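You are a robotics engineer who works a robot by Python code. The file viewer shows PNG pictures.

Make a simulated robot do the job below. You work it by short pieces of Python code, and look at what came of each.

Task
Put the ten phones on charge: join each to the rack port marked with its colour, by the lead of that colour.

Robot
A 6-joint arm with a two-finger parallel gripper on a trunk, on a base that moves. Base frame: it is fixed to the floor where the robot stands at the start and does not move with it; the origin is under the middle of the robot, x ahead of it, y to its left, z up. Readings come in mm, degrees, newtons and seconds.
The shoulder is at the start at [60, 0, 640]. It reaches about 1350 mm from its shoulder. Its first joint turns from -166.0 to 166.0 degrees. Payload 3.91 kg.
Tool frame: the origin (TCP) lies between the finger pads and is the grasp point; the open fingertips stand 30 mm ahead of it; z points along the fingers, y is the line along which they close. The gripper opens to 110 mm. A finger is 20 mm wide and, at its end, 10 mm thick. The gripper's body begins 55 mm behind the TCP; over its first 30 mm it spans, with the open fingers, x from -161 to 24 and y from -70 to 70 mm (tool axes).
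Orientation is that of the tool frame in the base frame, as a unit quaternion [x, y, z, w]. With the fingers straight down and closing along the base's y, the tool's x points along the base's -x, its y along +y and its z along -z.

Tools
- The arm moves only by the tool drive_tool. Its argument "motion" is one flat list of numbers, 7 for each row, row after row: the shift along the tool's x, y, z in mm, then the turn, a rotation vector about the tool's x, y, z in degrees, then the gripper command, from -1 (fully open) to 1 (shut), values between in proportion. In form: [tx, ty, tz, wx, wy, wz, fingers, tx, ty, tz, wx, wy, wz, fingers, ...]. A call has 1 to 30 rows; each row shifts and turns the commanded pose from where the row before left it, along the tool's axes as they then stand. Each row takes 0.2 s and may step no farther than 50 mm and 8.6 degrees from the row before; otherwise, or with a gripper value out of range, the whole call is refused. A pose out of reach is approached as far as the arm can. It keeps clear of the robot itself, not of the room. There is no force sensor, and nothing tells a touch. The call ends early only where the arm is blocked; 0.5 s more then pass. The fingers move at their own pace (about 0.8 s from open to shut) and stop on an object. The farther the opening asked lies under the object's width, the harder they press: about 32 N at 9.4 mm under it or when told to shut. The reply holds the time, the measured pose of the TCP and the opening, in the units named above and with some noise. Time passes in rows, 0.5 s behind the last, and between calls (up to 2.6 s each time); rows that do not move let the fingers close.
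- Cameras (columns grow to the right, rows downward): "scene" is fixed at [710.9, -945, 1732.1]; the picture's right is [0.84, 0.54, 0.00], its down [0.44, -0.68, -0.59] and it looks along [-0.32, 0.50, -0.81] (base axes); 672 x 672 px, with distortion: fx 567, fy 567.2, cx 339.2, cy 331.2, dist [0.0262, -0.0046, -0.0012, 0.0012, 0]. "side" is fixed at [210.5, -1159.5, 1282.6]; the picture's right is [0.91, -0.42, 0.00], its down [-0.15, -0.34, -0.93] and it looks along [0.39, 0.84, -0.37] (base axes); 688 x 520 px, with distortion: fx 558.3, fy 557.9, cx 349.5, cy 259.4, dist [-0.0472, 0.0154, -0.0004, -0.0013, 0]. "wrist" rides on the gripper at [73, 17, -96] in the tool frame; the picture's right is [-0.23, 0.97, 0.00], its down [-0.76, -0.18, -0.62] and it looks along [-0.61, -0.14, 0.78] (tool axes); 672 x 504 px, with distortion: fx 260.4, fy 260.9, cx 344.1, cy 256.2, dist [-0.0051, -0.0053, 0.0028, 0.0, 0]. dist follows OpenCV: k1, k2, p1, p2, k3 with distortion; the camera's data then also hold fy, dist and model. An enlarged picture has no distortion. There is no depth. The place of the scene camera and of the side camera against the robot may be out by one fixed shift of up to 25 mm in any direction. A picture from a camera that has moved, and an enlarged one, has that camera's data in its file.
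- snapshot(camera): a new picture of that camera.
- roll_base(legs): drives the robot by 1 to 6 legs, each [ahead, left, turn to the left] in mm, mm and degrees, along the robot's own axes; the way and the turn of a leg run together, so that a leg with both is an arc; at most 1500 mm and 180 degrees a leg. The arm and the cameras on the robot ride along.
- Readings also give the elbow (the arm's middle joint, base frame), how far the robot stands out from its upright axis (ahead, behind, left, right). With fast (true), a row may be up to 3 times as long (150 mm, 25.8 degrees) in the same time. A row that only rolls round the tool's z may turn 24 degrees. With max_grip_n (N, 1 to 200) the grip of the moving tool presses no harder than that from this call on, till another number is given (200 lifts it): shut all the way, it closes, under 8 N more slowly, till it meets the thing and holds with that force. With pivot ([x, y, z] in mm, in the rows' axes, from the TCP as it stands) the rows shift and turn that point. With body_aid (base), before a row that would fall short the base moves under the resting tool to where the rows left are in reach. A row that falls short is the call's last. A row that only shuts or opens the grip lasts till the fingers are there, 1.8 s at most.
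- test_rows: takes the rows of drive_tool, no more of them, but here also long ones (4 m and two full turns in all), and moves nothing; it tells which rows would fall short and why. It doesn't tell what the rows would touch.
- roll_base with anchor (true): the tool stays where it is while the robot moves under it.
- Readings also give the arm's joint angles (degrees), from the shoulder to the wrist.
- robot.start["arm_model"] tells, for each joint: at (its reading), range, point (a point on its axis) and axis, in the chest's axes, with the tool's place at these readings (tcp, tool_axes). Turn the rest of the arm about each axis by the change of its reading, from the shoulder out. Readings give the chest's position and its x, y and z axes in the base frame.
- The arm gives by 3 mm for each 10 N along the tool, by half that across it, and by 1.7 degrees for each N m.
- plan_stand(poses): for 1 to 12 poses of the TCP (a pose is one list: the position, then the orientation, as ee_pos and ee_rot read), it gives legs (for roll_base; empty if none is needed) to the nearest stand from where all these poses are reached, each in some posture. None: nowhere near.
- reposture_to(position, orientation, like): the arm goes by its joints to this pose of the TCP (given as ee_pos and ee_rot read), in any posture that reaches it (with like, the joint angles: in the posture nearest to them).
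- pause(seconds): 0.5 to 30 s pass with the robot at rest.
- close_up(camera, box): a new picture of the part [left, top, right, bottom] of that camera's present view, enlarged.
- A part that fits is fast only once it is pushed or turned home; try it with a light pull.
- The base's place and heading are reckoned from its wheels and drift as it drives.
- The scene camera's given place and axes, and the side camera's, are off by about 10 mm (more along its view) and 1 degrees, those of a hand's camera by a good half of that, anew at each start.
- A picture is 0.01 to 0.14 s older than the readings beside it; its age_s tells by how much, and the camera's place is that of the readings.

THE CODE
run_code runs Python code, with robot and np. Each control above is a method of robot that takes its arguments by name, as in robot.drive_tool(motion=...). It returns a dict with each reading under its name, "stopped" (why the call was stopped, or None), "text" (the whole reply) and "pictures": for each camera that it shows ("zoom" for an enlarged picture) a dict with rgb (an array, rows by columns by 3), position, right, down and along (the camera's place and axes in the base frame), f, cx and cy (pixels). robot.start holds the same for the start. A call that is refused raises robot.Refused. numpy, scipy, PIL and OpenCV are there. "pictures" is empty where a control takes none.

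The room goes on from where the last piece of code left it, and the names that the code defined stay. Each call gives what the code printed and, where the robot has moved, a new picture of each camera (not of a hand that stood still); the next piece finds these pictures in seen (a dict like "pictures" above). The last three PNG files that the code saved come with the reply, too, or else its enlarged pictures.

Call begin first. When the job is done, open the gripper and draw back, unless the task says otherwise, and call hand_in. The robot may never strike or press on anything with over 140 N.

Request:
begin()

```text
The code runs in /workdir/runs/start0.
t: 0.0
ee_pos: [87.1, -582.4, 1193.0]
ee_rot: [0.0, 1.0, -0.001, 0.0]
opening: 110.0
joint angles: [87.4, 1.1, 0.0, 75.9, 0.0, 102.9, -87.5]
elbow: [65.1, -58.4, 1233.8]
robot x, y, heading: [1.2, -0.7, -0.1]
stands out: [305.0, 305.0, 305.0, 652.0]
chest position: [60.7, -0.5, 639.7]
chest axes: [[1.0, 0.0, -0.001], [0.0, 1.0, 0.0021], [0.001, -0.0021, 1.0]]
at 0 s; pictures: scene, wrist, side
```

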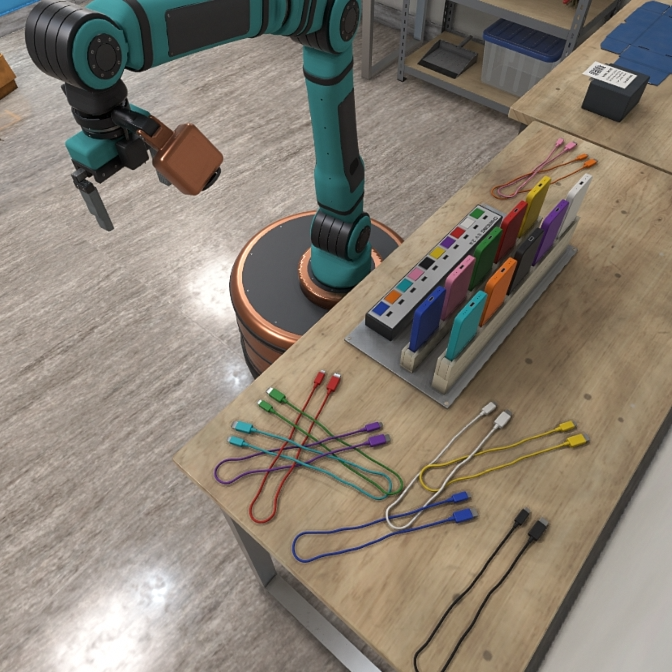

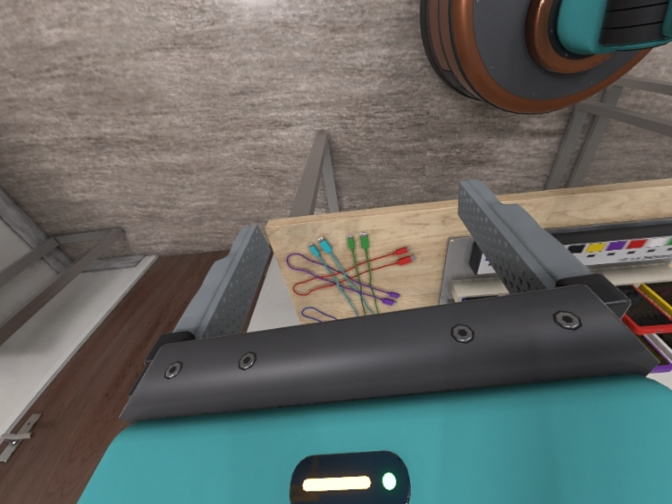

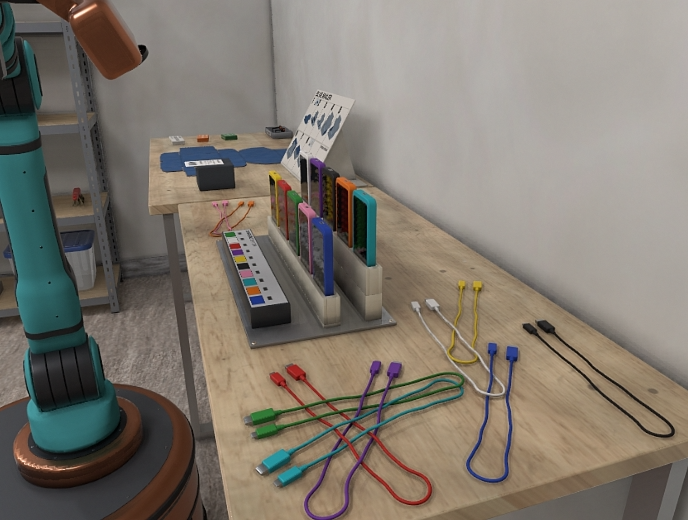

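```python
import json
from PIL import Image
print(robot.start.keys())
print(robot.start['arm_model'])
print(robot.start['text'])
for k,v in robot.start['pictures'].items():
    print(k,{a:b for a,b in v.items() if a!='rgb'})
r=robot.close_up(camera='scene',box=[340,160,610,430])
print(r['text']); print({a:b for a,b in r['pictures']['zoom'].items() if a!='rgb'})
r=robot.close_up(camera='side',box=[200,140,420,360])
r=robot.close_up(camera='scene',box=[200,350,420,570])
```

```text
dict_keys(['stopped', 'text', 't', 'ee_pos', 'ee_rot', 'opening', 'joint angles', 'elbow', 'robot x, y, heading', 'stands out', 'chest position', 'chest axes', 'pictures', 'arm_model'])
{'at': [87.42, 1.07, 0.0, 75.91, -0.02, 102.92, -87.46], 'range': [[-164.0, 164.0], [-84.0, 118.0], [0.0, 0.0], [2.0, 147.0], [-164.0, 164.0], [-115.0, 115.0], [-172.0, 172.0]], 'point': [[-0.5, 1.0, -149.4], [-0.7, 1.3, 0.6], [-0.7, -1.6, 178.4], [1.3, -54.7, 592.5], [8.4, -214.5, 677.4], [24.6, -576.5, 762.0], [24.7, -576.8, 692.0]], 'axis': [[0.001, -0.0021, -1.0], [0.999, 0.045, 0.001], [0.0, 0.0, 0.0], [0.999, 0.045, 0.001], [0.0436, -0.9728, 0.2273], [0.999, 0.0449, 0.0005], [0.0007, -0.0038, -1.0]], 'slides': [False, False, False, False, False, False, False], 'tcp': [24.8, -577.3, 557.0], 'tool_axes': [[-1.0, -0.0005, -0.0007], [-0.0005, 1.0, -0.0038], [0.0007, -0.0038, -1.0]]}
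t: 0.0
ee_pos: [87.1, -582.4, 1193.0]
ee_rot: [0.0, 1.0, -0.001, 0.0]
opening: 110.0
joint angles: [87.4, 1.1, 0.0, 75.9, 0.0, 102.9, -87.5]
elbow: [65.1, -58.4, 1233.8]
robot x, y, heading: [1.2, -0.7, -0.1]
stands out: [305.0, 305.0, 305.0, 652.0]
chest position: [60.7, -0.5, 639.7]
chest axes: [[1.0, 0.0, -0.001], [0.0, 1.0, 0.0021], [0.001, -0.0021, 1.0]]
scene {'position': array([ 710.9, -945. , 1732.1]), 'right': array([0.8402, 0.5422, 0.    ]), 'down': array([ 0.4367, -0.6767, -0.5928]), 'along': array([-0.3214,  0.4981, -0.8053]), 'f': 567.0, 'cx': 339.2, 'cy': 331.2, 'fy': 567.2, 'dist': array([ 0.0262, -0.0046, -0.0012,  0.0012,  0.    ]), 'model': 'radial', 'age_s': 0.082}
wrist {'position': array([  15.2, -566.2, 1289.5]), 'right': array([ 0.2276,  0.9738, -0.0014]), 'down': array([ 0.7626, -0.1773,  0.6221]), 'along': array([ 0.6055, -0.1427, -0.7829]), 'f': 260.4, 'cx': 344.1, 'cy': 256.2, 'fy': 260.9, 'dist': array([-0.0051, -0.0053,  0.0028,  0.    ,  0.    ]), 'model': 'radial', 'age_s': 0.018}
side {'position': array([  210.5, -1159.5,  1282.6]), 'right': array([ 0.9085, -0.4178,  0.    ]), 'down': array([-0.1543, -0.3355, -0.9293]), 'along': array([ 0.3883,  0.8443, -0.3693]), 'f': 558.3, 'cx': 349.5, 'cy': 259.4, 'fy': 557.9, 'dist': array([-0.0472,  0.0154, -0.0004, -0.0013,  0.    ]), 'model': 'radial', 'age_s': 0.096}
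2.50 times; it has an f, cx and cy of its own
{'position': array([ 710.9, -945. , 1732.1]), 'right': array([0.8402, 0.5422, 0.    ]), 'down': array([ 0.4367, -0.6767, -0.5928]), 'along': array([-0.3214,  0.4981, -0.8053]), 'f': 1415.2, 'cx': -0.4, 'cy': 425.5, 'age_s': 0.082}
at 0 s; pictures: 002_zoom.png, 003_zoom.png, 004_zoom.png
```

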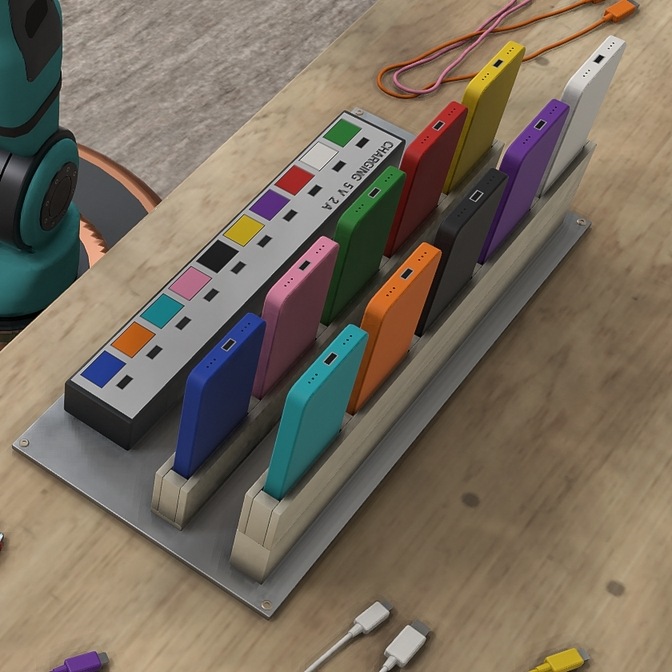

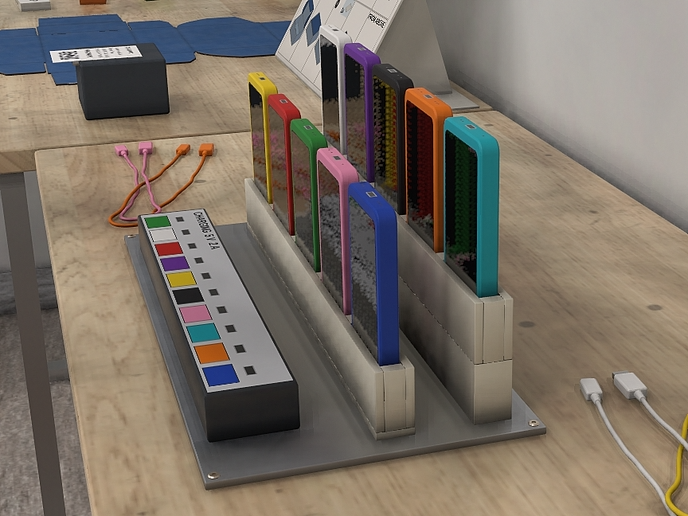

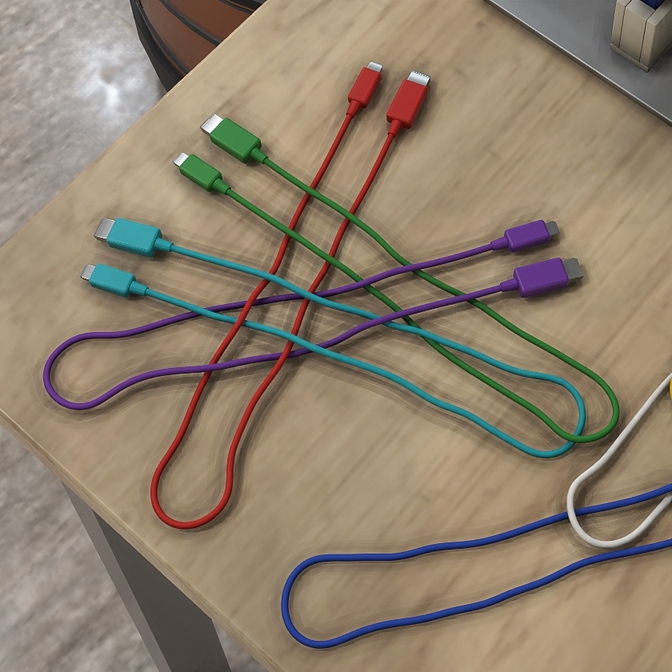

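```python
import cv2
from scipy.spatial.transform import Rotation as Rot
from scipy.optimize import least_squares
np.set_printoptions(precision=2,suppress=True,linewidth=160)
def camR(p): return np.array([p['right'],p['down'],p['along']],float)
def Kof(p): return np.array([[p['f'],0,p['cx']],[0,p.get('fy',p['f']),p['cy']],[0,0,1.]])
def Dof(p): return np.array(p['dist'],float) if 'dist' in p and p['dist'] is not None else np.zeros(5)
def ray(p,uv):
    n=cv2.undistortPoints(np.array([[uv]],float),Kof(p),Dof(p))[0,0]
    d=camR(p).T@np.array([n[0],n[1],1.]); return np.array(p['position'],float),d/np.linalg.norm(d)
def proj(p,X):
    X=np.atleast_2d(np.array(X,float)); c=(X-p['position'])@camR(p).T
    uv=cv2.projectPoints(c,np.zeros(3),np.zeros(3),Kof(p),Dof(p))[0][:,0]
    return uv if len(uv)>1 else uv[0]
def onz(p,uv,z):
    o,d=ray(p,uv); return o+d*(z-o[2])/d[2]
def tri(obs):
    A=np.zeros((3,3));b=np.zeros(3);rs=[ray(p,uv) for p,uv in obs]
    for o,d in rs:
        M=np.eye(3)-np.outer(d,d);A+=M;b+=M@o
    X=np.linalg.solve(A,b)
    return X,np.array([np.linalg.norm(np.cross(X-o,d)) for o,d in rs])
S0=robot.start['pictures']['scene'];D0=robot.start['pictures']['side']
zs=robot.close_up(camera='scene',box=[340,160,610,430])['pictures']['zoom']
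zd=robot.close_up(camera='side',box=[200,140,420,360])['pictures']['zoom']
for n,a,b in [('plate screw near',(24,442),(213,476)),('plate screw far',(266,604),(533,423)),('blue port',(124,382),(250,370)),('green port',(362,143),(180,219)),('blue phone',(228,344),(370,194)),('teal phone',(331,359),(470,127)),('yellow ph',(499,64),(261,78)),('white ph',(599,59),(333,31))]:
    print(n,*tri([(zs,a),(zd,b)]))
print('red A',*tri([(S0,(334,382)),(D0,(295,372))]))
print('black A',*tri([(S0,(538,531)),(D0,(545,326))]))
print('orange A',*tri([(S0,(590,163)),(D0,(250,204))]))
print(proj(S0,[15.2,-566.2,1289.5]),proj(S0,[87.1,-582.4,1193.0]))
r=robot.close_up(camera='scene',box=[30,40,250,260])
r=robot.close_up(camera='scene',box=[355,240,455,340])
r=robot.close_up(camera='side',box=[235,350,350,465])
```

```text
plate screw near [ 387.41 -405.11  844.78] [7.08 7.08]
plate screw far [ 609.02 -438.47  852.45] [9.02 9.02]
blue port [ 435.56 -340.72  884.78] [6.45 6.45]
green port [475.33   5.   882.94] [4.05 4.05]
blue phone [ 519.24 -367.9  1012.48] [6.21 6.21]
teal phone [ 589.31 -378.38 1054.21] [6.41 6.41]
yellow ph [ 562.53    4.57 1009.41] [2.96 2.96]
white ph [ 631.49   -4.59 1050.  ] [3.75 3.75]
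red A [ 418.08 -504.57  843.79] [8.79 8.79]
black A [ 823.44 -564.08  854.47] [9.59 9.59]
orange A [597.59 374.64 838.37] [2.64 2.64]
[ 57.2  109.16] [110.38 192.43]
at 0 s; pictures: 007_zoom.png, 008_zoom.png, 009_zoom.png
```

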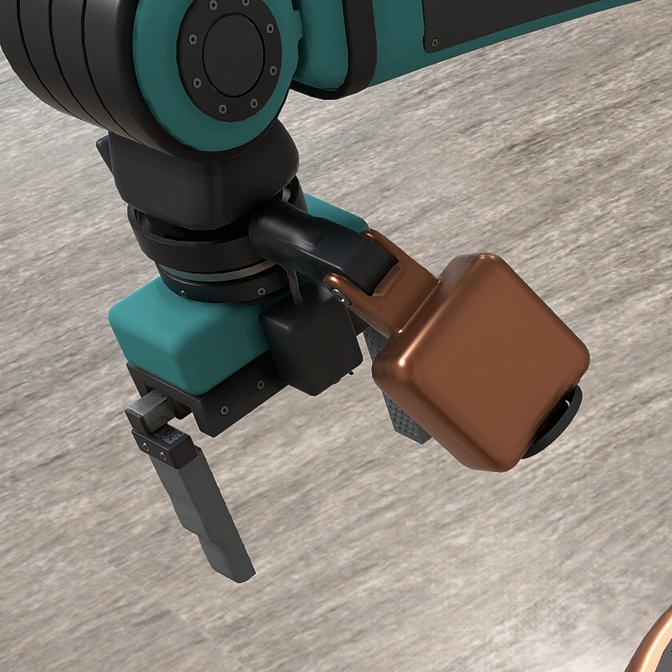

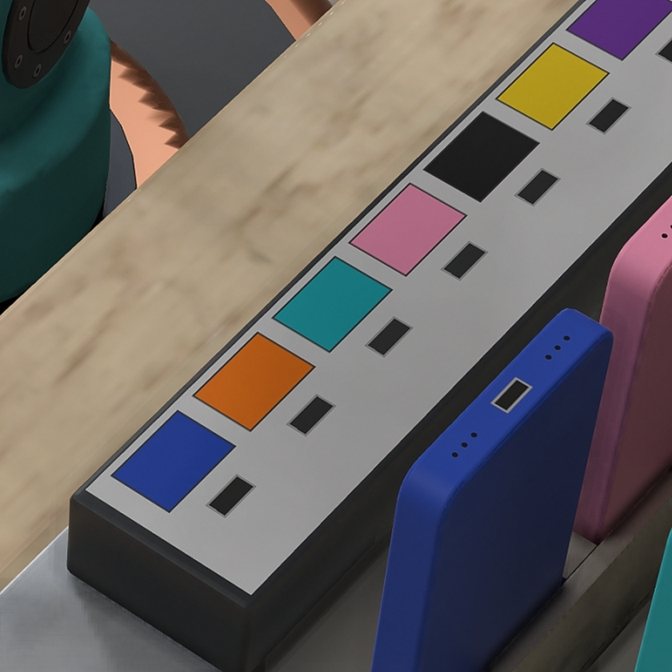

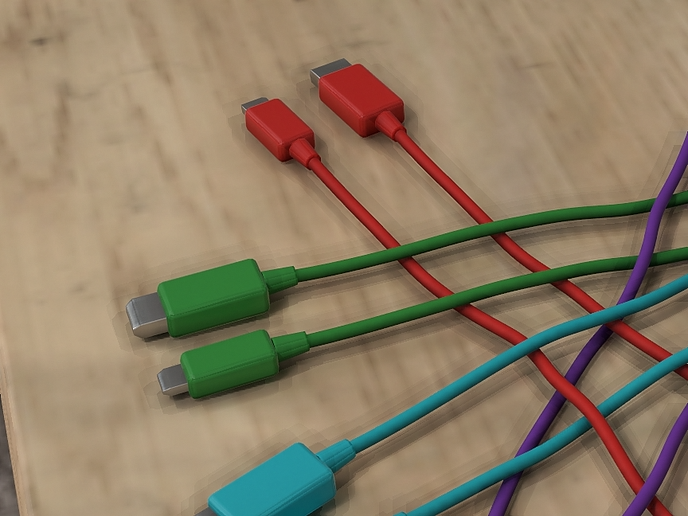

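```python
AM=robot.start['arm_model']
CH=np.array(robot.start['chest position']);CA=np.array(robot.start['chest axes']).T
JI=[0,1,3,4,5,6]
Q0=np.array(AM['at']);AX=np.array(AM['axis']);PT=np.array(AM['point']);RG=np.array(AM['range'])
TA=np.array(AM['tool_axes']).T
def fk(q,allp=False):
    R=np.eye(3);t=np.zeros(3);pts=[]
    for i in JI:
        pts.append(CH+CA@(R@PT[i]+t))
        Ri=Rot.from_rotvec(AX[i]/np.linalg.norm(AX[i])*np.radians(q[i]-Q0[i])).as_matrix()
        t=R@(PT[i]-Ri@PT[i])+t;R=R@Ri
    p=CH+CA@(R@np.array(AM['tcp'])+t);Rt=CA@R@TA
    return (p,Rt,np.array(pts)) if allp else (p,Rt)
def ik(p,R,q0):
    def f(x):
        q=np.zeros(7);q[JI]=x;pp,RR=fk(q)
        return np.r_[pp-p,300*Rot.from_matrix(R.T@RR).as_rotvec()]
    s=least_squares(f,np.array(q0,float)[JI],method='lm');q=np.zeros(7);q[JI]=s.x
    ok=np.linalg.norm(s.fun)<1 and all(RG[i,0]<=q[i]<=RG[i,1] for i in JI)
    return q,ok
L=[]
for i in range(8):
    r=robot.pause(seconds=0.5);L.append(np.r_[r['ee_pos'],r['ee_rot'],r['opening']])
print(r['text'])
np.set_printoptions(precision=4);print(np.array(L));np.set_printoptions(precision=2)
print(fk(r['joint angles']))
print(robot.snapshot(camera='wrist').keys())
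Z=843
for n,uv in [('corner',(175,460)),('front edge',(345,298)),('far front corner',(535,121)),('right edge',(340,640)),('back edge',(560,620)),('back edge2',(660,460)),('left edge',(660,168)),('plate',(345,340)),('plate',(447,407)),('plate',(577,248)),('plate',(483,202))]:
    print(n,onz(S0,uv,Z))
```

```text
t: 4.1
ee_pos: [87.7, -582.2, 1192.7]
ee_rot: [0.0, 1.0, 0.0, 0.0]
opening: 110.0
joint angles: [87.4, 1.0, 0.0, 76.0, -0.1, 103.0, -87.4]
elbow: [65.1, -58.4, 1233.8]
robot x, y, heading: [1.2, -0.7, -0.1]
stands out: [305.0, 305.0, 305.0, 652.0]
chest position: [60.7, -0.5, 639.7]
chest axes: [[1.0, 0.0, -0.001], [0.0, 1.0, 0.0021], [0.001, -0.0021, 1.0]]
[[  87.7 -582.1 1192.8    0.     1.     0.     0.   110. ]
 [  87.7 -582.2 1192.7    0.     1.     0.     0.   110. ]
 [  87.7 -582.2 1192.7    0.     1.     0.     0.   110. ]
 [  87.7 -582.2 1192.7    0.     1.     0.     0.   110. ]
 [  87.7 -582.2 1192.7    0.     1.     0.     0.   110. ]
 [  87.7 -582.2 1192.7    0.     1.     0.     0.   110. ]
 [  87.7 -582.2 1192.7    0.     1.     0.     0.   110. ]
 [  87.7 -582.2 1192.7    0.     1.     0.     0.   110. ]]
(array([  85.93, -577.95, 1195.35]), array([[-1.,  0., -0.],
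       [ 0.,  1., -0.],
       [ 0., -0., -1.]]))
dict_keys(['stopped', 'text', 'taken', 'pictures'])
corner [ 270.66 -767.21  843.  ]
front edge [ 320.51 -318.23  843.  ]
far front corner [416.97 465.77 843.  ]
right edge [ 644.57 -840.63  843.  ]
back edge [ 890.21 -650.91  843.  ]
back edge2 [ 945.21 -330.22  843.  ]
left edge [744.57 441.41 843.  ]
plate [ 376.84 -406.68  843.  ]
plate [ 606.7  -431.65  843.  ]
plate [667.66  71.98 843.  ]
plate [434.85  99.8  843.  ]
at 4 s; pictures: scene, wrist, side
```

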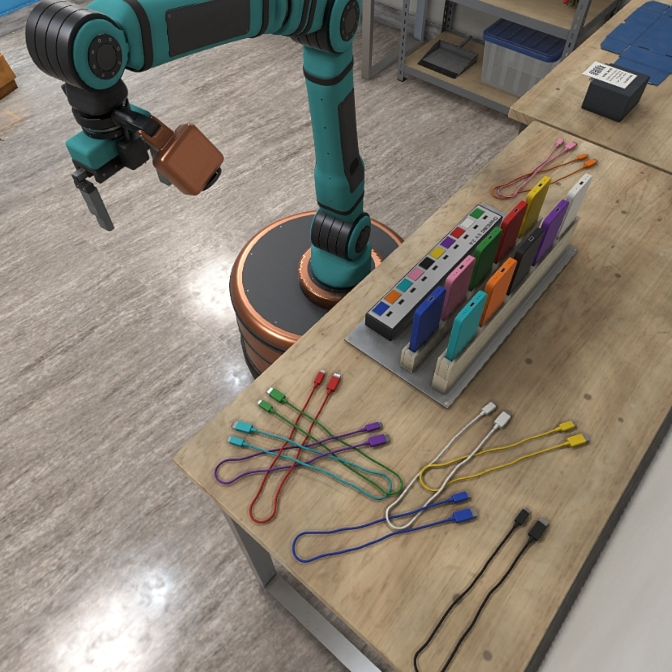

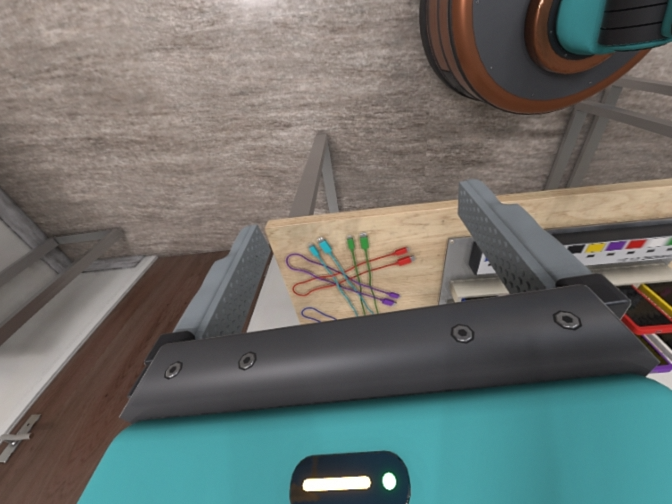

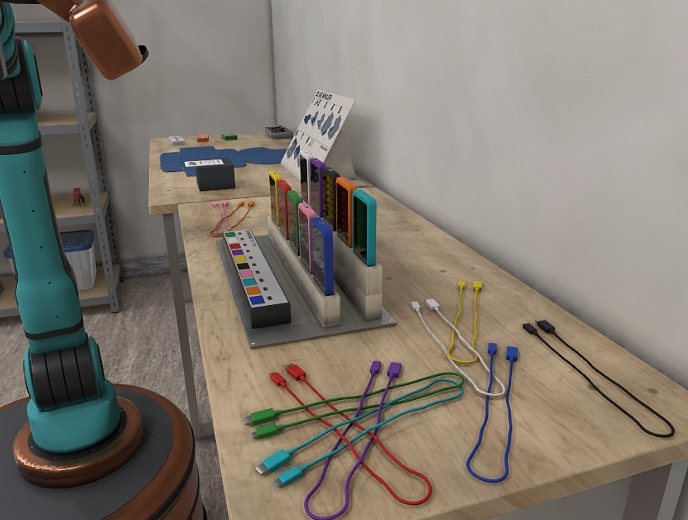

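```python
def RT(psi,th):
    ps,t=np.radians([psi,th])
    z=np.array([np.sin(t)*np.cos(ps),np.sin(t)*np.sin(ps),-np.cos(t)]);y=np.array([-np.sin(ps),np.cos(ps),0])
    return np.array([np.cross(y,z),y,z]).T
def wrap(a): return (np.array(a)+180)%360-180
def ikall(p,R,base=(0,0)):
    p=np.array(p,float)-np.array([base[0],base[1],0]);w=p-205*R[:,2]
    j1=-np.degrees(np.arctan2(w[1],w[0]-60));out=[]
    for j4,j5 in [(0,60),(180,-60),(60,60),(-60,60),(0,-60)]:
      for j6 in (0,150):
        q,ok=ik(p,R,[j1,10,0,100,j4,j5,j6]);q=wrap(q)
        pp,RR=fk(q)
        if np.linalg.norm(pp-p)<1 and q[3]>0 and abs(wrap(q[0]-j1))<30 and not any(np.abs(wrap(q-o[0])).max()<2 for o in out):
            out.append((q,all(RG[i,0]<=q[i]<=RG[i,1] for i in JI)))
    return sorted(out,key=lambda o:abs(o[0][4]))
P0=np.array([435,-341,884.]);P9=np.array([475,5,884.])
for i in range(10):
    p=P0+(P9-P0)*i/9+[-18,0,35]
    print(i,[(np.round(q).astype(int).tolist(),ok) for q,ok in ikall(p,RT(173.3,-45))])
for a,b in [((519,-368,1011),(562,5,1011)),((589,-378,1052),(631,-5,1052))]:
  for i in range(5):
    p=np.array(a)+(np.array(b)-a)*i/4+[-18,0,35]
    print(i,[(np.round(q).astype(int).tolist(),ok) for q,ok in ikall(p,RT(173.3,-45))])
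for psi in range(-180,180,30):
    print(psi,[(np.round(q).astype(int).tolist(),ok) for q,ok in ikall([500,-600,870],RT(psi,45))])
```

```text
0 [([57, -18, 0, 129, 48, 47, 103], True), ([57, -18, 0, 129, -132, -47, -77], True)]
1 [([53, -21, 0, 131, 46, 45, 108], True), ([53, -21, 0, 131, -134, -45, -72], True)]
2 [([48, -24, 0, 133, 44, 43, 113], True), ([48, -24, 0, 133, -136, -43, -67], True)]
3 [([43, -27, 0, 135, 40, 40, 120], True), ([43, -27, 0, 135, -140, -40, -60], True)]
4 [([37, -29, 0, 136, 35, 37, 129], True), ([37, -29, 0, 136, -145, -37, -51], True)]
5 [([29, -31, 0, 137, 29, 35, 139], True), ([29, -31, 0, 137, -151, -35, -41], True)]
6 [([21, -33, 0, 138, 20, 32, 153], True), ([21, -33, 0, 138, -160, -32, -27], True)]
7 [([13, -34, 0, 139, 9, 31, 168], True), ([13, -34, 0, 139, -171, -31, -12], False)]
8 [([4, -34, 0, 139, -4, 30, -175], False), ([4, -34, 0, 139, 176, -30, 5], False)]
9 [([-5, -33, 0, 138, -16, 31, -158], True), ([-5, -33, 0, 138, 164, -31, 22], False)]
0 [([50, -13, 0, 112, 38, 52, 121], True), ([50, -13, 0, 112, -142, -52, -59], True)]
1 [([40, -19, 0, 116, 32, 47, 132], True), ([40, -19, 0, 116, -148, -47, -48], True)]
2 [([27, -23, 0, 119, 22, 43, 149], True), ([27, -23, 0, 119, -158, -43, -31], True)]
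3 [([12, -25, 0, 121, 6, 40, 171], True), ([12, -25, 0, 121, -174, -40, -9], False)]
4 [([-4, -25, 0, 120, -11, 41, -164], True), ([-4, -25, 0, 120, 169, -41, 16], False)]
0 [([45, -8, 0, 103, 34, 52, 129], True), ([45, -8, 0, 103, -146, -52, -51], True)]
1 [([35, -13, 0, 107, 27, 48, 140], True), ([35, -13, 0, 107, -153, -48, -40], True)]
2 [([24, -16, 0, 110, 18, 44, 154], True), ([24, -16, 0, 110, -162, -44, -26], True)]
3 [([12, -18, 0, 112, 5, 42, 173], False), ([12, -18, 0, 112, -175, -42, -7], False)]
4 [([-2, -18, 0, 111, -9, 42, -168], True), ([-2, -18, 0, 111, 171, -42, 12], False)]
-180 [([46, 27, 0, 83, -31, 104, 136], True), ([46, 27, 0, 83, 149, -104, -44], True)]
-150 [([43, 20, 0, 92, -43, 86, 117], True), ([43, 20, 0, 92, 137, -86, -63], True)]
-120 [([43, 14, 0, 102, -50, 64, 100], True), ([43, 14, 0, 102, 130, -64, -80], True)]
-90 [([46, 8, 0, 109, -51, 39, 78], True), ([46, 8, 0, 109, 129, -39, -102], True)]
-60 [([52, 5, 0, 113, -17, 18, 22], True), ([52, 5, 0, 113, 163, -18, -158], True)]
-30 [([59, 6, 0, 111, 45, 29, -63], True), ([59, 6, 0, 111, -135, -29, 117], True)]
0 [([64, 11, 0, 105, 52, 54, -92], True), ([64, 11, 0, 105, -128, -54, 88], True)]
30 [([65, 18, 0, 96, 46, 77, -110], True), ([65, 18, 0, 96, -134, -77, 70], True)]
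60 [([63, 24, 0, 86, 37, 97, -128], True), ([63, 24, 0, 86, -143, -97, 52], True)]
90 [([59, 29, 0, 78, 23, 112, -149], True), ([59, 29, 0, 78, -157, -112, 31], True)]
120 [([55, 32, 0, 74, 4, 119, -174], False), ([55, 32, 0, 74, -176, -119, 6], False)]
150 [([50, 31, 0, 76, -16, 116, 159], False), ([50, 31, 0, 76, 164, -116, -21], False)]
at 4 s; pictures: none, as the robot has not moved
```

```python
WC=np.array([[-0.23,0.97,0.0],[-0.76,-0.18,-0.62],[-0.61,-0.14,0.78]])
class St: pass
st=St(); st.r=r; st.g=-1.0; st.log=[]
def orth(M):
    U,_,Vt=np.linalg.svd(M);return U@Vt
def upd(r):
    st.r=r;st.p=np.array(r['ee_pos'],float);st.R=Rot.from_quat(r['ee_rot']).as_matrix();st.q=np.array(r['joint angles'],float);st.op=r['opening']
    st.base=np.array(r['robot x, y, heading'],float)
    return r
upd(r); st.cp=st.p.copy(); st.cR=st.R.copy()
def ang(R,near=None):
    psi=np.degrees(np.arctan2(-R[0,1],R[1,1]));h=np.array([np.cos(np.radians(psi)),np.sin(np.radians(psi)),0])
    th=np.degrees(np.arctan2(R[:,2]@h,-R[2,2]));roll=np.degrees(np.arcsin(R[2,1]))
    if near is not None: psi=near+wrap(psi-near)
    return np.array([psi,th,roll])
def show(tag=''):
    print(tag,'p',st.p,'ang',ang(st.R),'op',st.op,'q',st.q,'err',st.p-st.cp,'stopped',st.r['stopped'])
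def g_of(op): return float(np.clip(1-2*op/110,-1,1))
def rows_for(poses,p0,R0,g):
    rows=[]
    for p,R in poses:
        rows.append(np.r_[R0.T@(p-p0),np.degrees(Rot.from_matrix(R0.T@R).as_rotvec()),g]);p0,R0=p,R
    return rows
def drive(poses,g=None,**kw):
    if g is not None: st.g=g
    for i in range(0,len(poses),30):
        ch=poses[i:i+30]
        rows=rows_for(ch,st.cp,st.cR,st.g)
        r=upd(robot.drive_tool(motion=[float(x) for x in np.concatenate(rows)],**kw))
        st.cp,st.cR=ch[-1][0].copy(),ch[-1][1].copy()
        if r['stopped']:
            print('STOPPED',r['text']);st.cp,st.cR=st.p.copy(),st.R.copy();raise RuntimeError('stopped')
    return r
def seg(p0,R0,p1,R1,step=40,astep=7):
    rv=Rot.from_matrix(R0.T@R1).as_rotvec()
    n=int(max(1,np.ceil(np.linalg.norm(p1-p0)/step),np.ceil(np.degrees(np.linalg.norm(rv))/astep)))
    return [(p0+(p1-p0)*k/n,R0@Rot.from_rotvec(rv*k/n).as_matrix()) for k in range(1,n+1)]
def go(p=None,R=None,g=None,step=40,astep=7,**kw):
    p=st.cp if p is None else np.array(p,float);R=st.cR if R is None else R
    return drive(seg(st.cp,st.cR,p,R,step,astep),g,**kw)
R0=st.R.copy()
r=go([450,-580,1180],RT(0,0));show()
print(r['text'])
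```

```text
p [ 447.3 -580.1 1181.5] ang [-0.  0.  0.] op 110.0 q [ 56.3  12.6   0.   62.9   0.  104.4 -56.3] err [-2.7 -0.1  1.5] stopped None
t: 7.4
ee_pos: [447.3, -580.1, 1181.5]
ee_rot: [0.0, 1.0, 0.0, 0.0]
opening: 110.0
joint angles: [56.3, 12.6, 0.0, 62.9, 0.0, 104.4, -56.3]
elbow: [154.6, -145.8, 1210.5]
joints allow a turn about the tool's z of: [210.0, -100.0]
robot x, y, heading: [1.2, -0.7, -0.1]
stands out: [611.0, 305.0, 305.0, 650.0]
chest position: [62.3, -1.6, 639.5]
chest axes: [[1.0, 0.0, -0.0026], [0.0, 1.0, 0.0025], [0.0026, -0.0025, 1.0]]
at 7 s; pictures: scene, wrist, side
```

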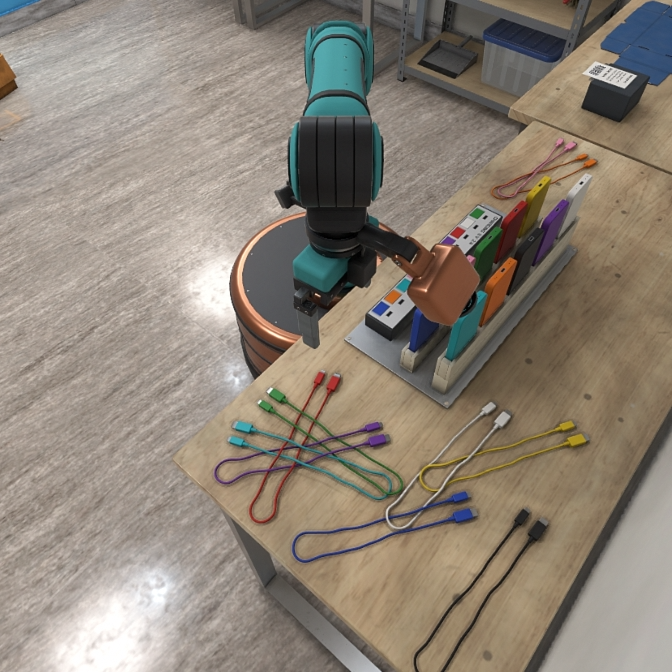

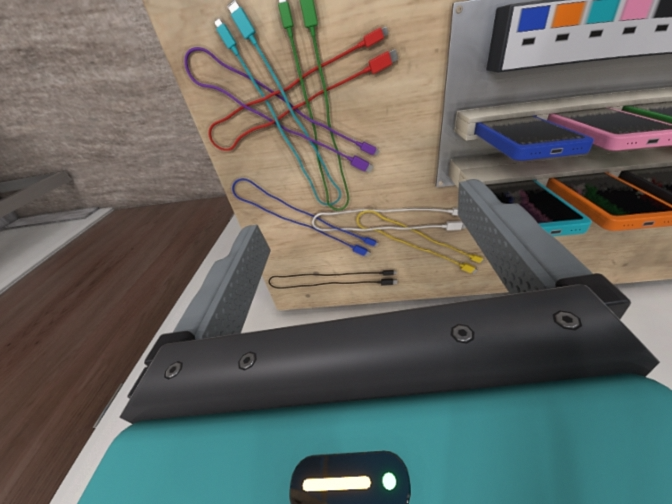

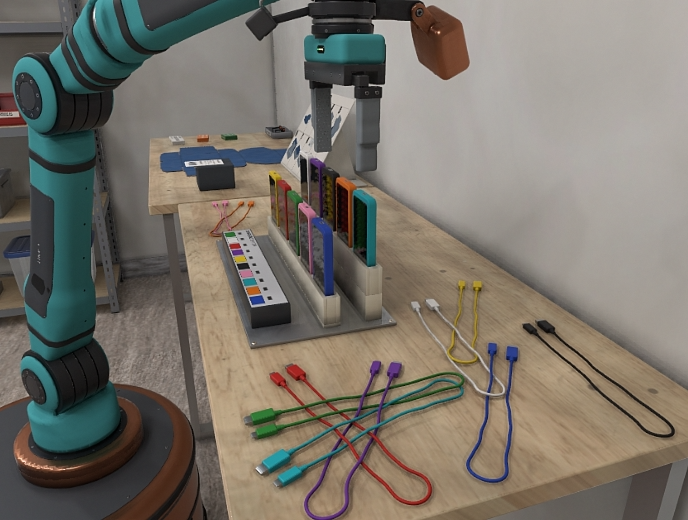

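```python
for i in range(3):
    go();show()
for i in range(3):
    go(st.cp+[0,0,-1]);show()
for i in range(3):
    go(st.cp+[0.5,0,0]);show()
def gop(p,psi,th,g=None,step=40,astep=6,**kw):
    a=ang(st.cR,near=st.psi);p=np.array(p,float)
    n=int(max(1,np.ceil(np.linalg.norm(p-st.cp)/step),np.ceil(np.hypot(psi-a[0],th-a[1])/astep)))
    poses=[(st.cp+(p-st.cp)*k/n,RT(a[0]+(psi-a[0])*k/n,a[1]+(th-a[1])*k/n)) for k in range(1,n+1)]
    r=drive(poses,g,**kw);st.psi=psi;return r
st.psi=0
gop([450,-580,1080],-25,0);show()
zg=robot.close_up(camera='side',box=[230,30,490,290])['pictures']['zoom']
```

```text
p [ 447.5 -579.7 1181.9] ang [-0.  0.  0.] op 110.0 q [ 56.3  12.6   0.   62.9   0.  104.5 -56.3] err [-2.5  0.3  1.9] stopped None
 p [ 447.5 -579.8 1181.9] ang [-0.  0.  0.] op 110.0 q [ 56.3  12.6   0.   62.9   0.  104.5 -56.3] err [-2.5  0.2  1.9] stopped None
 p [ 447.5 -579.8 1181.9] ang [-0.  0.  0.] op 110.0 q [ 56.3  12.6   0.   62.9   0.  104.5 -56.3] err [-2.5  0.2  1.9] stopped None
 p [ 447.5 -579.9 1181.8] ang [-0.  0.  0.] op 110.0 q [ 56.3  12.6   0.   62.9   0.  104.4 -56.3] err [-2.5  0.1  2.8] stopped None
 p [ 448.4 -579.3 1179.2] ang [-0.  0.  0.] op 110.0 q [ 56.3  12.6   0.   63.1   0.  104.2 -56.3] err [-1.6  0.7  1.2] stopped None
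 p [ 448.1 -579.1 1178.5] ang [-0.  0.  0.] op 110.0 q [ 56.3  12.5   0.   63.4   0.  104.  -56.3] err [-1.9  0.9  1.5] stopped None
 p [ 448.1 -579.2 1178.5] ang [-0.  0.  0.] op 110.0 q [ 56.3  12.5   0.   63.4   0.  104.  -56.3] err [-2.4  0.8  1.5] stopped None
 p [ 448.6 -580.  1179. ] ang [-0.  0.  0.] op 110.0 q [ 56.2  12.6   0.   63.3   0.  104.1 -56.3] err [-2.4  0.   2. ] stopped None
 p [ 449.1 -579.5 1178.7] ang [-0.  0.  0.] op 110.0 q [ 56.2  12.5   0.   63.3   0.  104.1 -56.2] err [-2.4  0.5  1.7] stopped None
 p [ 448.9 -579.7 1082.7] ang [-24.96  -0.36   0.04] op 110.0 q [ 56.2  10.1   0.   76.9   0.   93.1 -31.2] err [-1.1  0.3  2.7] stopped None
at 13 s; pictures: scene, wrist, side, 032_zoom.png
```

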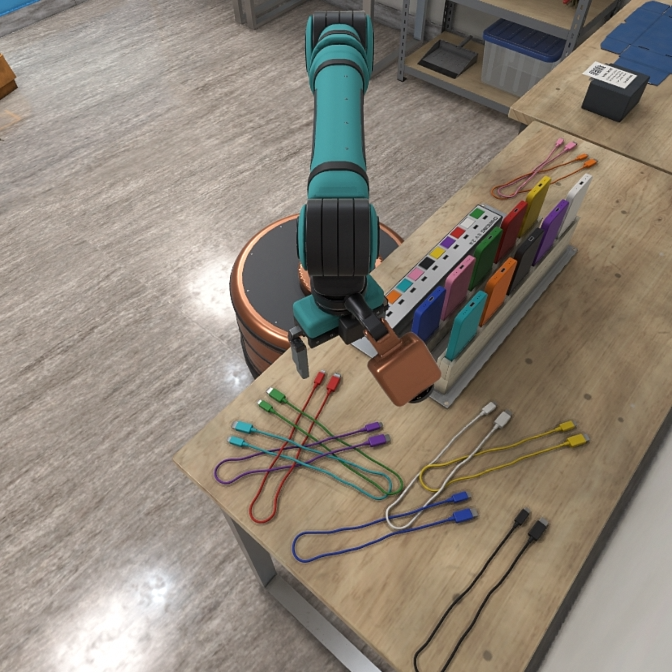

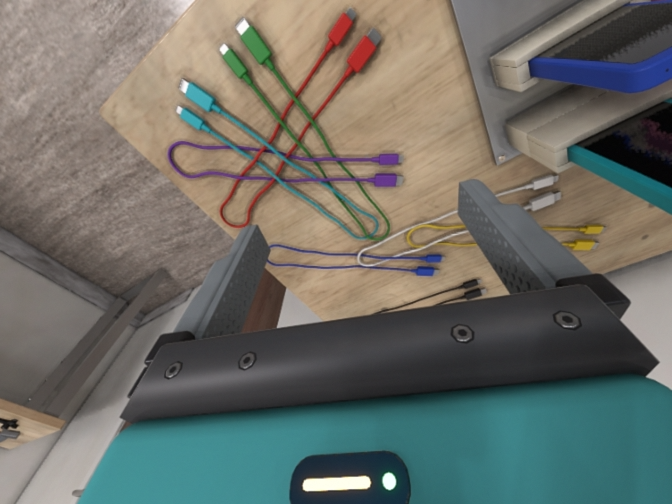

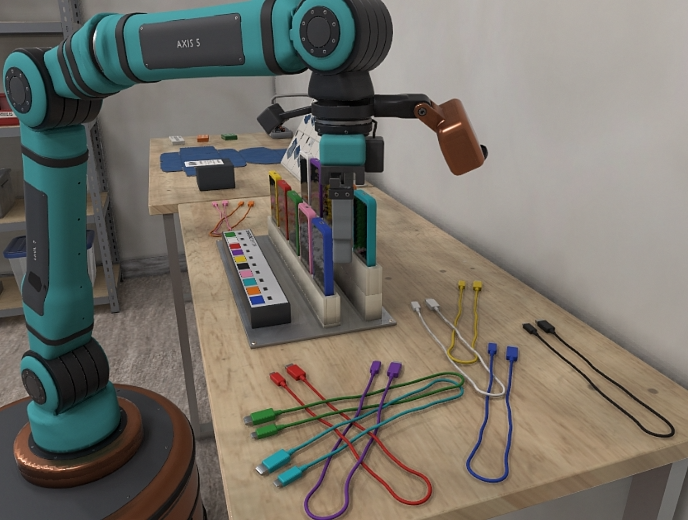

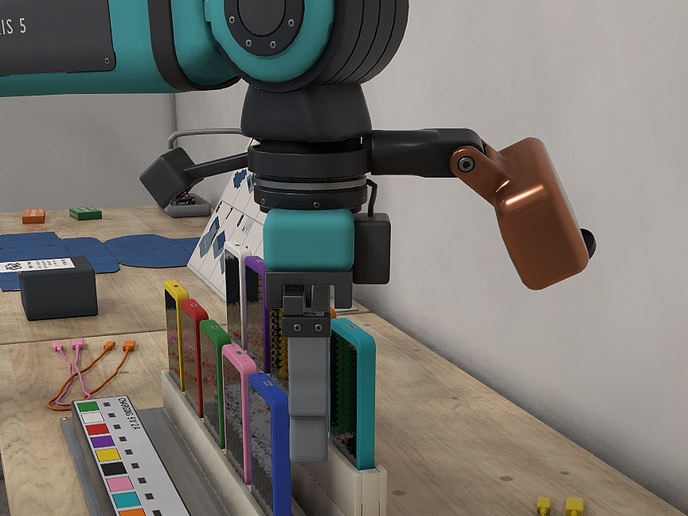

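```python
def ontool(p,uv,y=0):
    o,d=ray(p,uv);o=st.R.T@(o-st.p);d=st.R.T@d;return o+d*(y-o[1])/d[1]
for n,uv,y in [('tipL',(291,461),-65),('tipR',(326,461),-65),('cam low',(163,209),17),('cam out',(140,177),17),('cam top',(176,147),17),('cop low',(532,290),-30),('cop out',(588,265),-30),('cop in',(497,210),-30),('cop top',(540,138),0),('lens',(596,240),0),('box low',(389,283),-15),('hinge',(465,163),-12)]:
    print(n,ontool(zg,uv,y))
CAL=[]
def grab(cam,box):
    return robot.close_up(camera=cam,box=[int(b) for b in box])['pictures']['zoom']
def pix(cam): return robot.snapshot(camera=cam)['pictures'][cam]
gop([430,-450,1150],-100,0)
gop([400,-300,1080],-186.7,-35);show()
```

```text
tipL [ -8.69 -65.    26.35]
tipR [-28.01 -65.    26.19]
cam low [ 67.57  17.   -97.51]
cam out [  79.91   17.   -115.56]
cam top [  58.52   17.   -132.37]
cop low [-140.91  -30.    -62.31]
cop out [-170.43  -30.    -76.41]
cop in [-118.78  -30.   -105.76]
cop top [-144.5     0.   -140.32]
lens [-180.82    0.    -84.52]
box low [-62.82 -15.   -62.25]
hinge [-102.48  -12.   -128.07]
 p [ 398.7 -298.8 1081.4] ang [173.32 -34.97  -0.18] op 110.0 q [ 52.4 -22.8   0.  112.8  26.8  66.4 128.7] err [-1.3  1.2  1.4] stopped None
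at 20 s; pictures: scene, wrist, side
```

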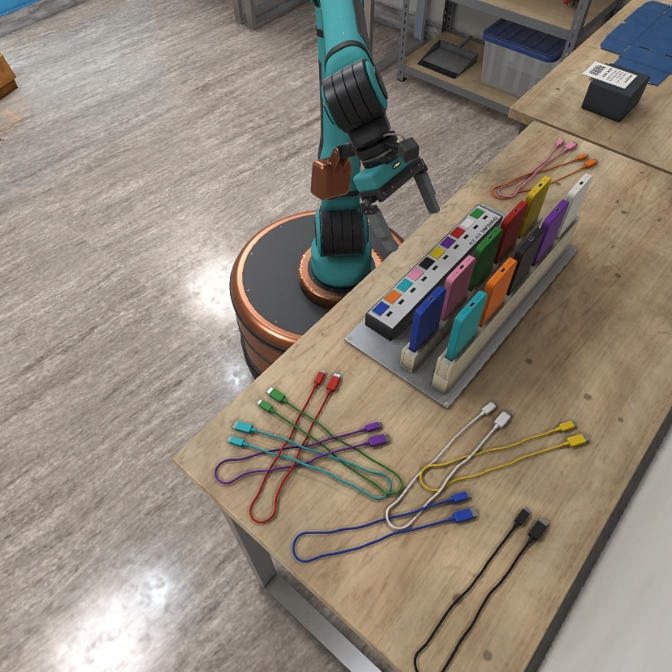

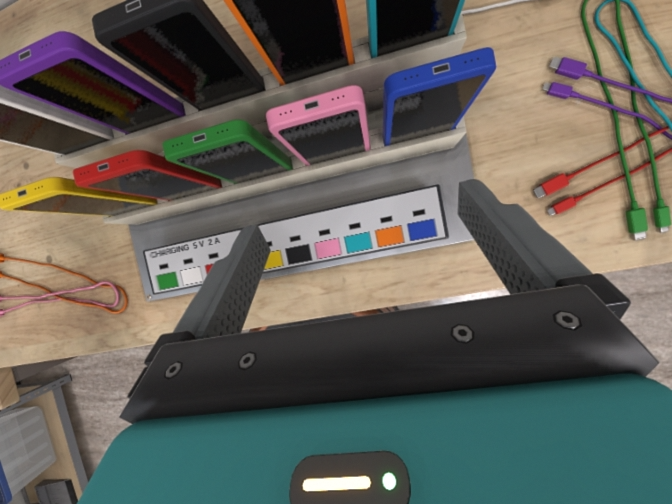

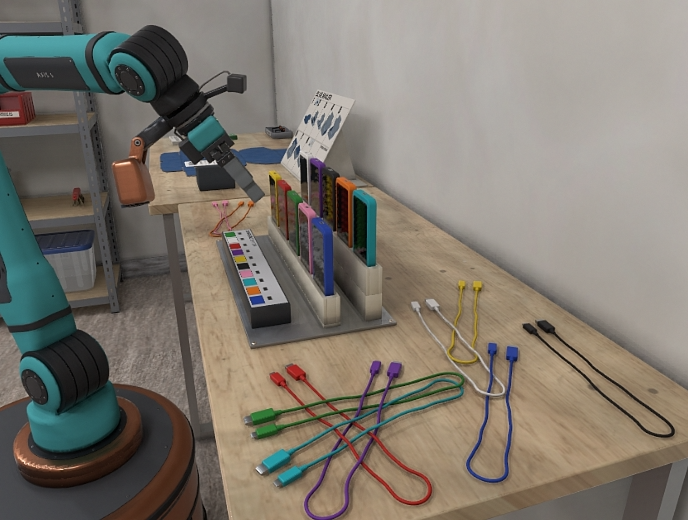

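```python
import pickle
CAL=[]
def calshot():
    robot.pause(seconds=0.5);r=upd(robot.pause(seconds=0.5))
    zs_=[grab('wrist',b) for b in ([0,0,336,252],[168,0,504,252],[336,0,672,252],[110,110,400,328],[260,110,550,328])]
    CAL.append(dict(p=st.p.copy(),R=st.R.copy(),z=zs_,full=pix('wrist'),q=st.q.copy()));show()
calshot()
for p,psi,th in [([430,-250,1110],-186.7,-45),([450,-180,1130],-170,-25),([500,-200,1140],-186.7,-40),([400,-330,1120],-150,-30),([450,-380,1150],-100,-20),([500,-250,1170],-60,10),([540,-200,1150],-10,25),([560,-300,1150],10,20)]:
    gop(p,psi,th);calshot()
Image.fromarray(CAL[1]['z'][3]['rgb']).save('a.png')
Image.fromarray(np.vstack([np.hstack([cv2.resize(CAL[3*i+j]['full']['rgb'],(448,336)) for j in range(3)]) for i in range(3)])).save('b.png')
```

```text
p [ 398.4 -298.6 1081.4] ang [173.43 -35.08  -0.15] op 110.0 q [ 52.5 -22.8   0.  112.8  26.8  66.6 128.5] err [-1.6  1.4  1.4] stopped None
 p [ 427.6 -248.6 1112.6] ang [173.36 -45.    -0.15] op 110.0 q [ 46.3 -26.5   0.  114.4  32.   58.8 131.8] err [-2.4  1.4  2.6] stopped None
 p [ 448.5 -179.9 1132. ] ang [-170.26  -25.03    0.05] op 110.0 q [ 32.9 -22.    0.  105.2  17.1  78.3 136.5] err [-1.5  0.1  2. ] stopped None
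 p [ 500.  -198.9 1141.4] ang [173.14 -40.07   0.06] op 110.0 q [ 31.1 -22.5   0.  107.5  18.1  58.9 151.3] err [0.  1.1 1.4] stopped None
 p [ 398.3 -329.5 1120.9] ang [-150.07  -29.93   -0.28] op 110.0 q [ 56.8 -13.2   0.  100.5  29.9  90.9  94.4] err [-1.7  0.5  0.9] stopped None
 p [ 448.3 -379.9 1152. ] ang [-99.94 -20.18  -0.2 ] op 110.0 q [ 50.1   0.    0.   82.9  16.2 109.7  53.6] err [-1.7  0.1  2. ] stopped None
 p [ 498.7 -249.7 1170.6] ang [-59.81   9.76   0.06] op 110.0 q [ 27.6 -10.1   0.   89.8  -5.1  92.   31.7] err [-1.3  0.3  0.6] stopped None
 p [ 538.3 -199.6 1152.2] ang [-9.97 24.91  0.09] op 110.0 q [ 25.2 -14.7   0.   97.6   6.8  72.9 -15.8] err [-1.7  0.4  2.2] stopped None
 p [ 560.4 -300.4 1150.5] ang [10.06 19.91  0.22] op 110.0 q [ 36.1  -5.3   0.   88.4  14.5  82.9 -46.1] err [ 0.4 -0.4  0.5] stopped None
at 44 s; pictures: scene, wrist, side, a.png, b.png
```

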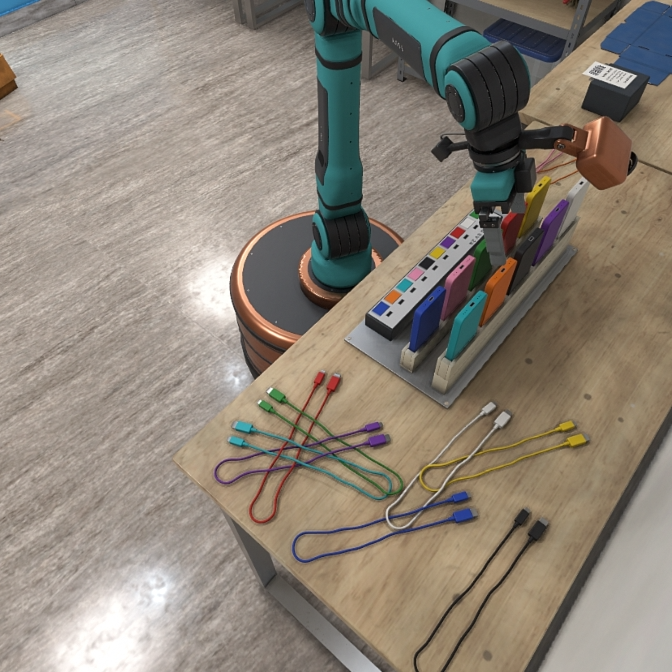

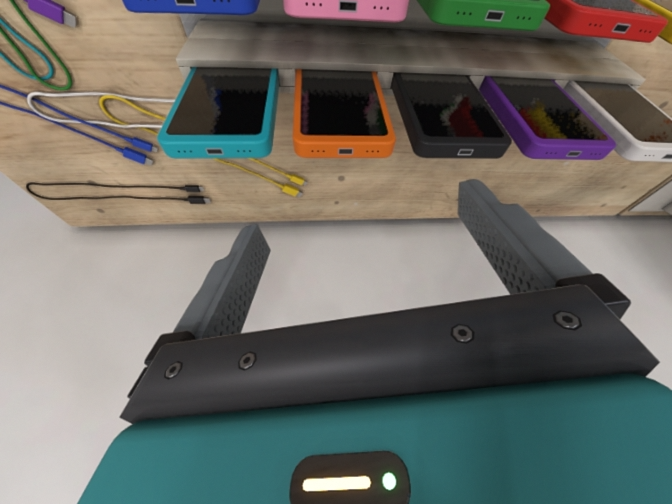

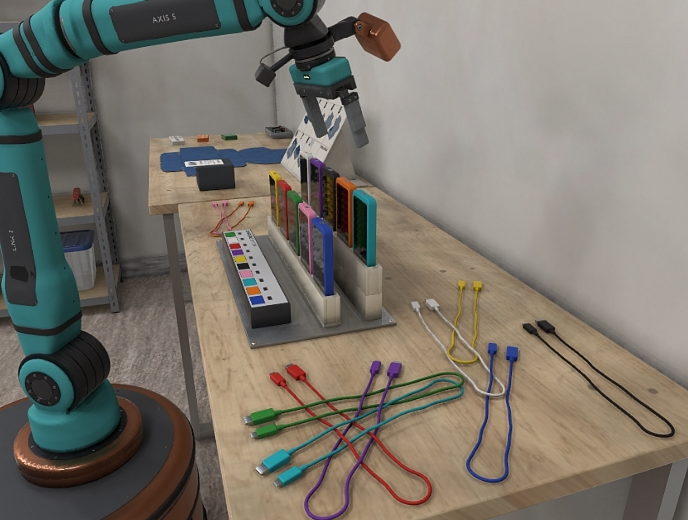

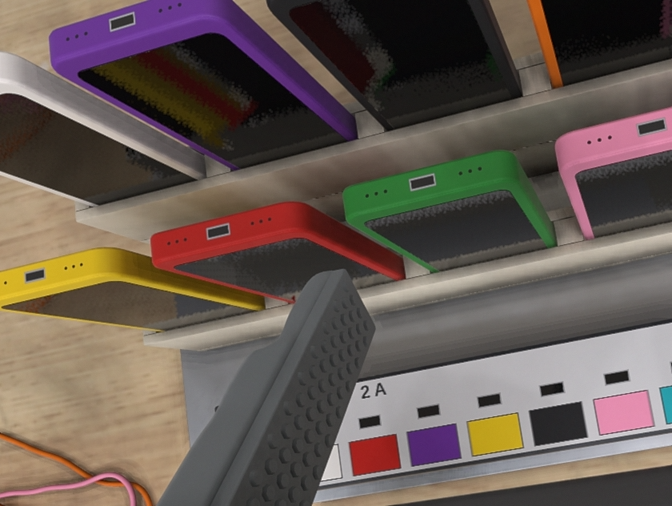

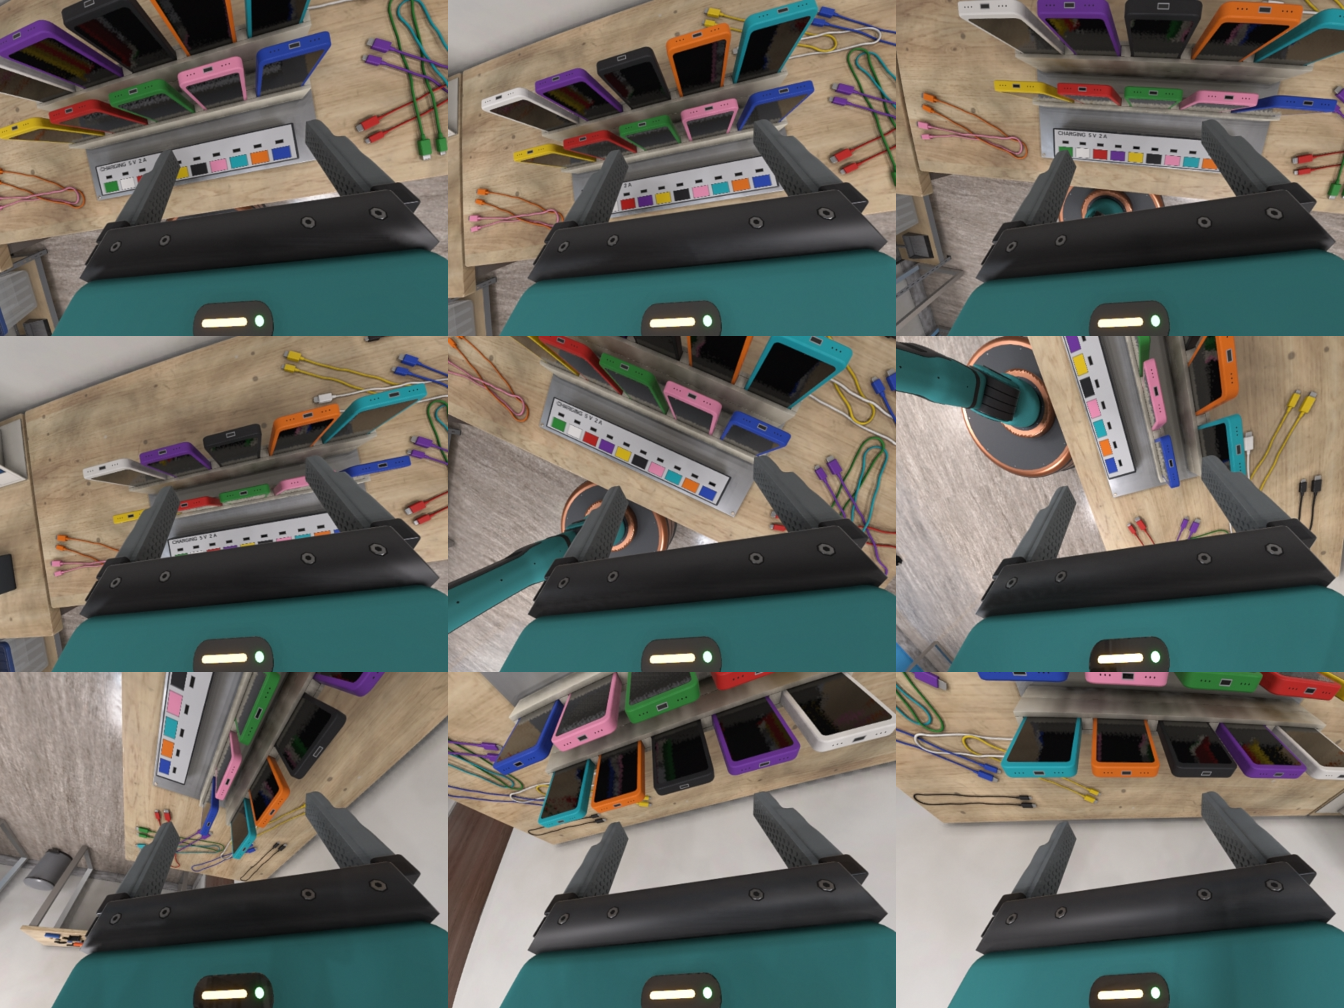

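```python
RA=np.radians(-6.7);U=np.array([np.cos(RA),np.sin(RA),0]);V=np.array([-np.sin(RA),np.cos(RA),0]);ZZ=np.array([0,0,1.])
PORTC=['blue','orange','teal','pink','black','yellow','purple','red','white','green']
PHC=['blue','pink','green','red','yellow','teal','orange','black','purple','white']
W={}
for i,c in enumerate(PORTC): W['A'+c]=P0+(P9-P0)*i/9
for k,(a,b) in enumerate([((519,-368,1011),(562,5,1011)),((589,-378,1052),(631,-5,1052))]):
    for i in range(5): W['C'+PHC[5*k+i]]=np.array(a)+(np.array(b)-a)*i/4
def projz(p,X):
    c=(np.asarray(X,float)-p['position'])@camR(p).T
    if 'dist' in p: 
        return cv2.projectPoints(c.reshape(-1,3),np.zeros(3),np.zeros(3),Kof(p),Dof(p))[0].reshape(c.shape[:-1]+(2,))
    return np.stack([p['f']*c[...,0]/c[...,2]+p['cx'],p['f']*c[...,1]/c[...,2]+p['cy']],-1)
def rect(p,C,e1,e2,w,h,s):
    a=(np.arange(int(w*s))-(int(w*s)-1)/2)/s;b=(np.arange(int(h*s))-(int(h*s)-1)/2)/s
    X=C+a[None,:,None]*e1+b[:,None,None]*e2
    uv=projz(p,X).astype(np.float32)
    return cv2.remap(p['rgb'],uv[...,0],uv[...,1],cv2.INTER_LINEAR)
def inside(p,X,m=10):
    if (X-p['position'])@p['along']<5: return False
    uv=projz(p,X);h,w=p['rgb'].shape[:2];return m<uv[0]<w-m and m<uv[1]<h-m
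def bestz(zs,X):
    c=[z for z in zs if inside(z,X,25)]
    if not c: return None
    return min(c,key=lambda z:np.linalg.norm(projz(z,X)-[336,252]))
rowsI=[]
for c in CAL:
    ims=[]
    for n in ['Ablue','Ateal','Ablack','Apurple','Agreen','Cblue','Cpink','Cgreen','Cteal','Cblack','Cwhite']:
        z=bestz(c['z'],W[n]);ims.append(rect(z,W[n],-V,-U,40,36,3) if z else np.zeros((108,120,3),np.uint8))
    rowsI.append(np.hstack(ims))
Image.fromarray(np.vstack(rowsI)).save('a.png')
c=CAL[0];print(c['R'].T@(c['full']['position']-c['p']),(camR(c['full'])@c['R']))
for c in CAL: print(c['R'].T@(c['full']['position']-c['p']), {k:c['z'][0][k] for k in ['f','cx','cy']})
```

```text
[ 73.23  18.39 -96.49] [[-0.23  0.97 -0.  ]
 [-0.76 -0.18 -0.62]
 [-0.61 -0.14  0.78]]
[ 73.23  18.39 -96.49] {'f': 478.4, 'cx': 685.7, 'cy': 513.2}
[ 72.3   19.57 -94.79] {'f': 478.4, 'cx': 685.7, 'cy': 513.2}
[ 73.2   18.78 -96.48] {'f': 478.4, 'cx': 685.7, 'cy': 513.2}
[ 70.97  19.47 -97.35] {'f': 478.4, 'cx': 685.7, 'cy': 513.2}
[ 73.28  17.74 -95.23] {'f': 478.4, 'cx': 685.7, 'cy': 513.2}
[ 72.13  19.2  -95.66] {'f': 478.4, 'cx': 685.7, 'cy': 513.2}
[ 71.9   16.14 -96.77] {'f': 478.4, 'cx': 685.7, 'cy': 513.2}
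[ 73.47  15.73 -95.4 ] {'f': 478.4, 'cx': 685.7, 'cy': 513.2}
[ 73.93  16.23 -97.44] {'f': 478.4, 'cx': 685.7, 'cy': 513.2}
at 44 s; pictures: a.png
```

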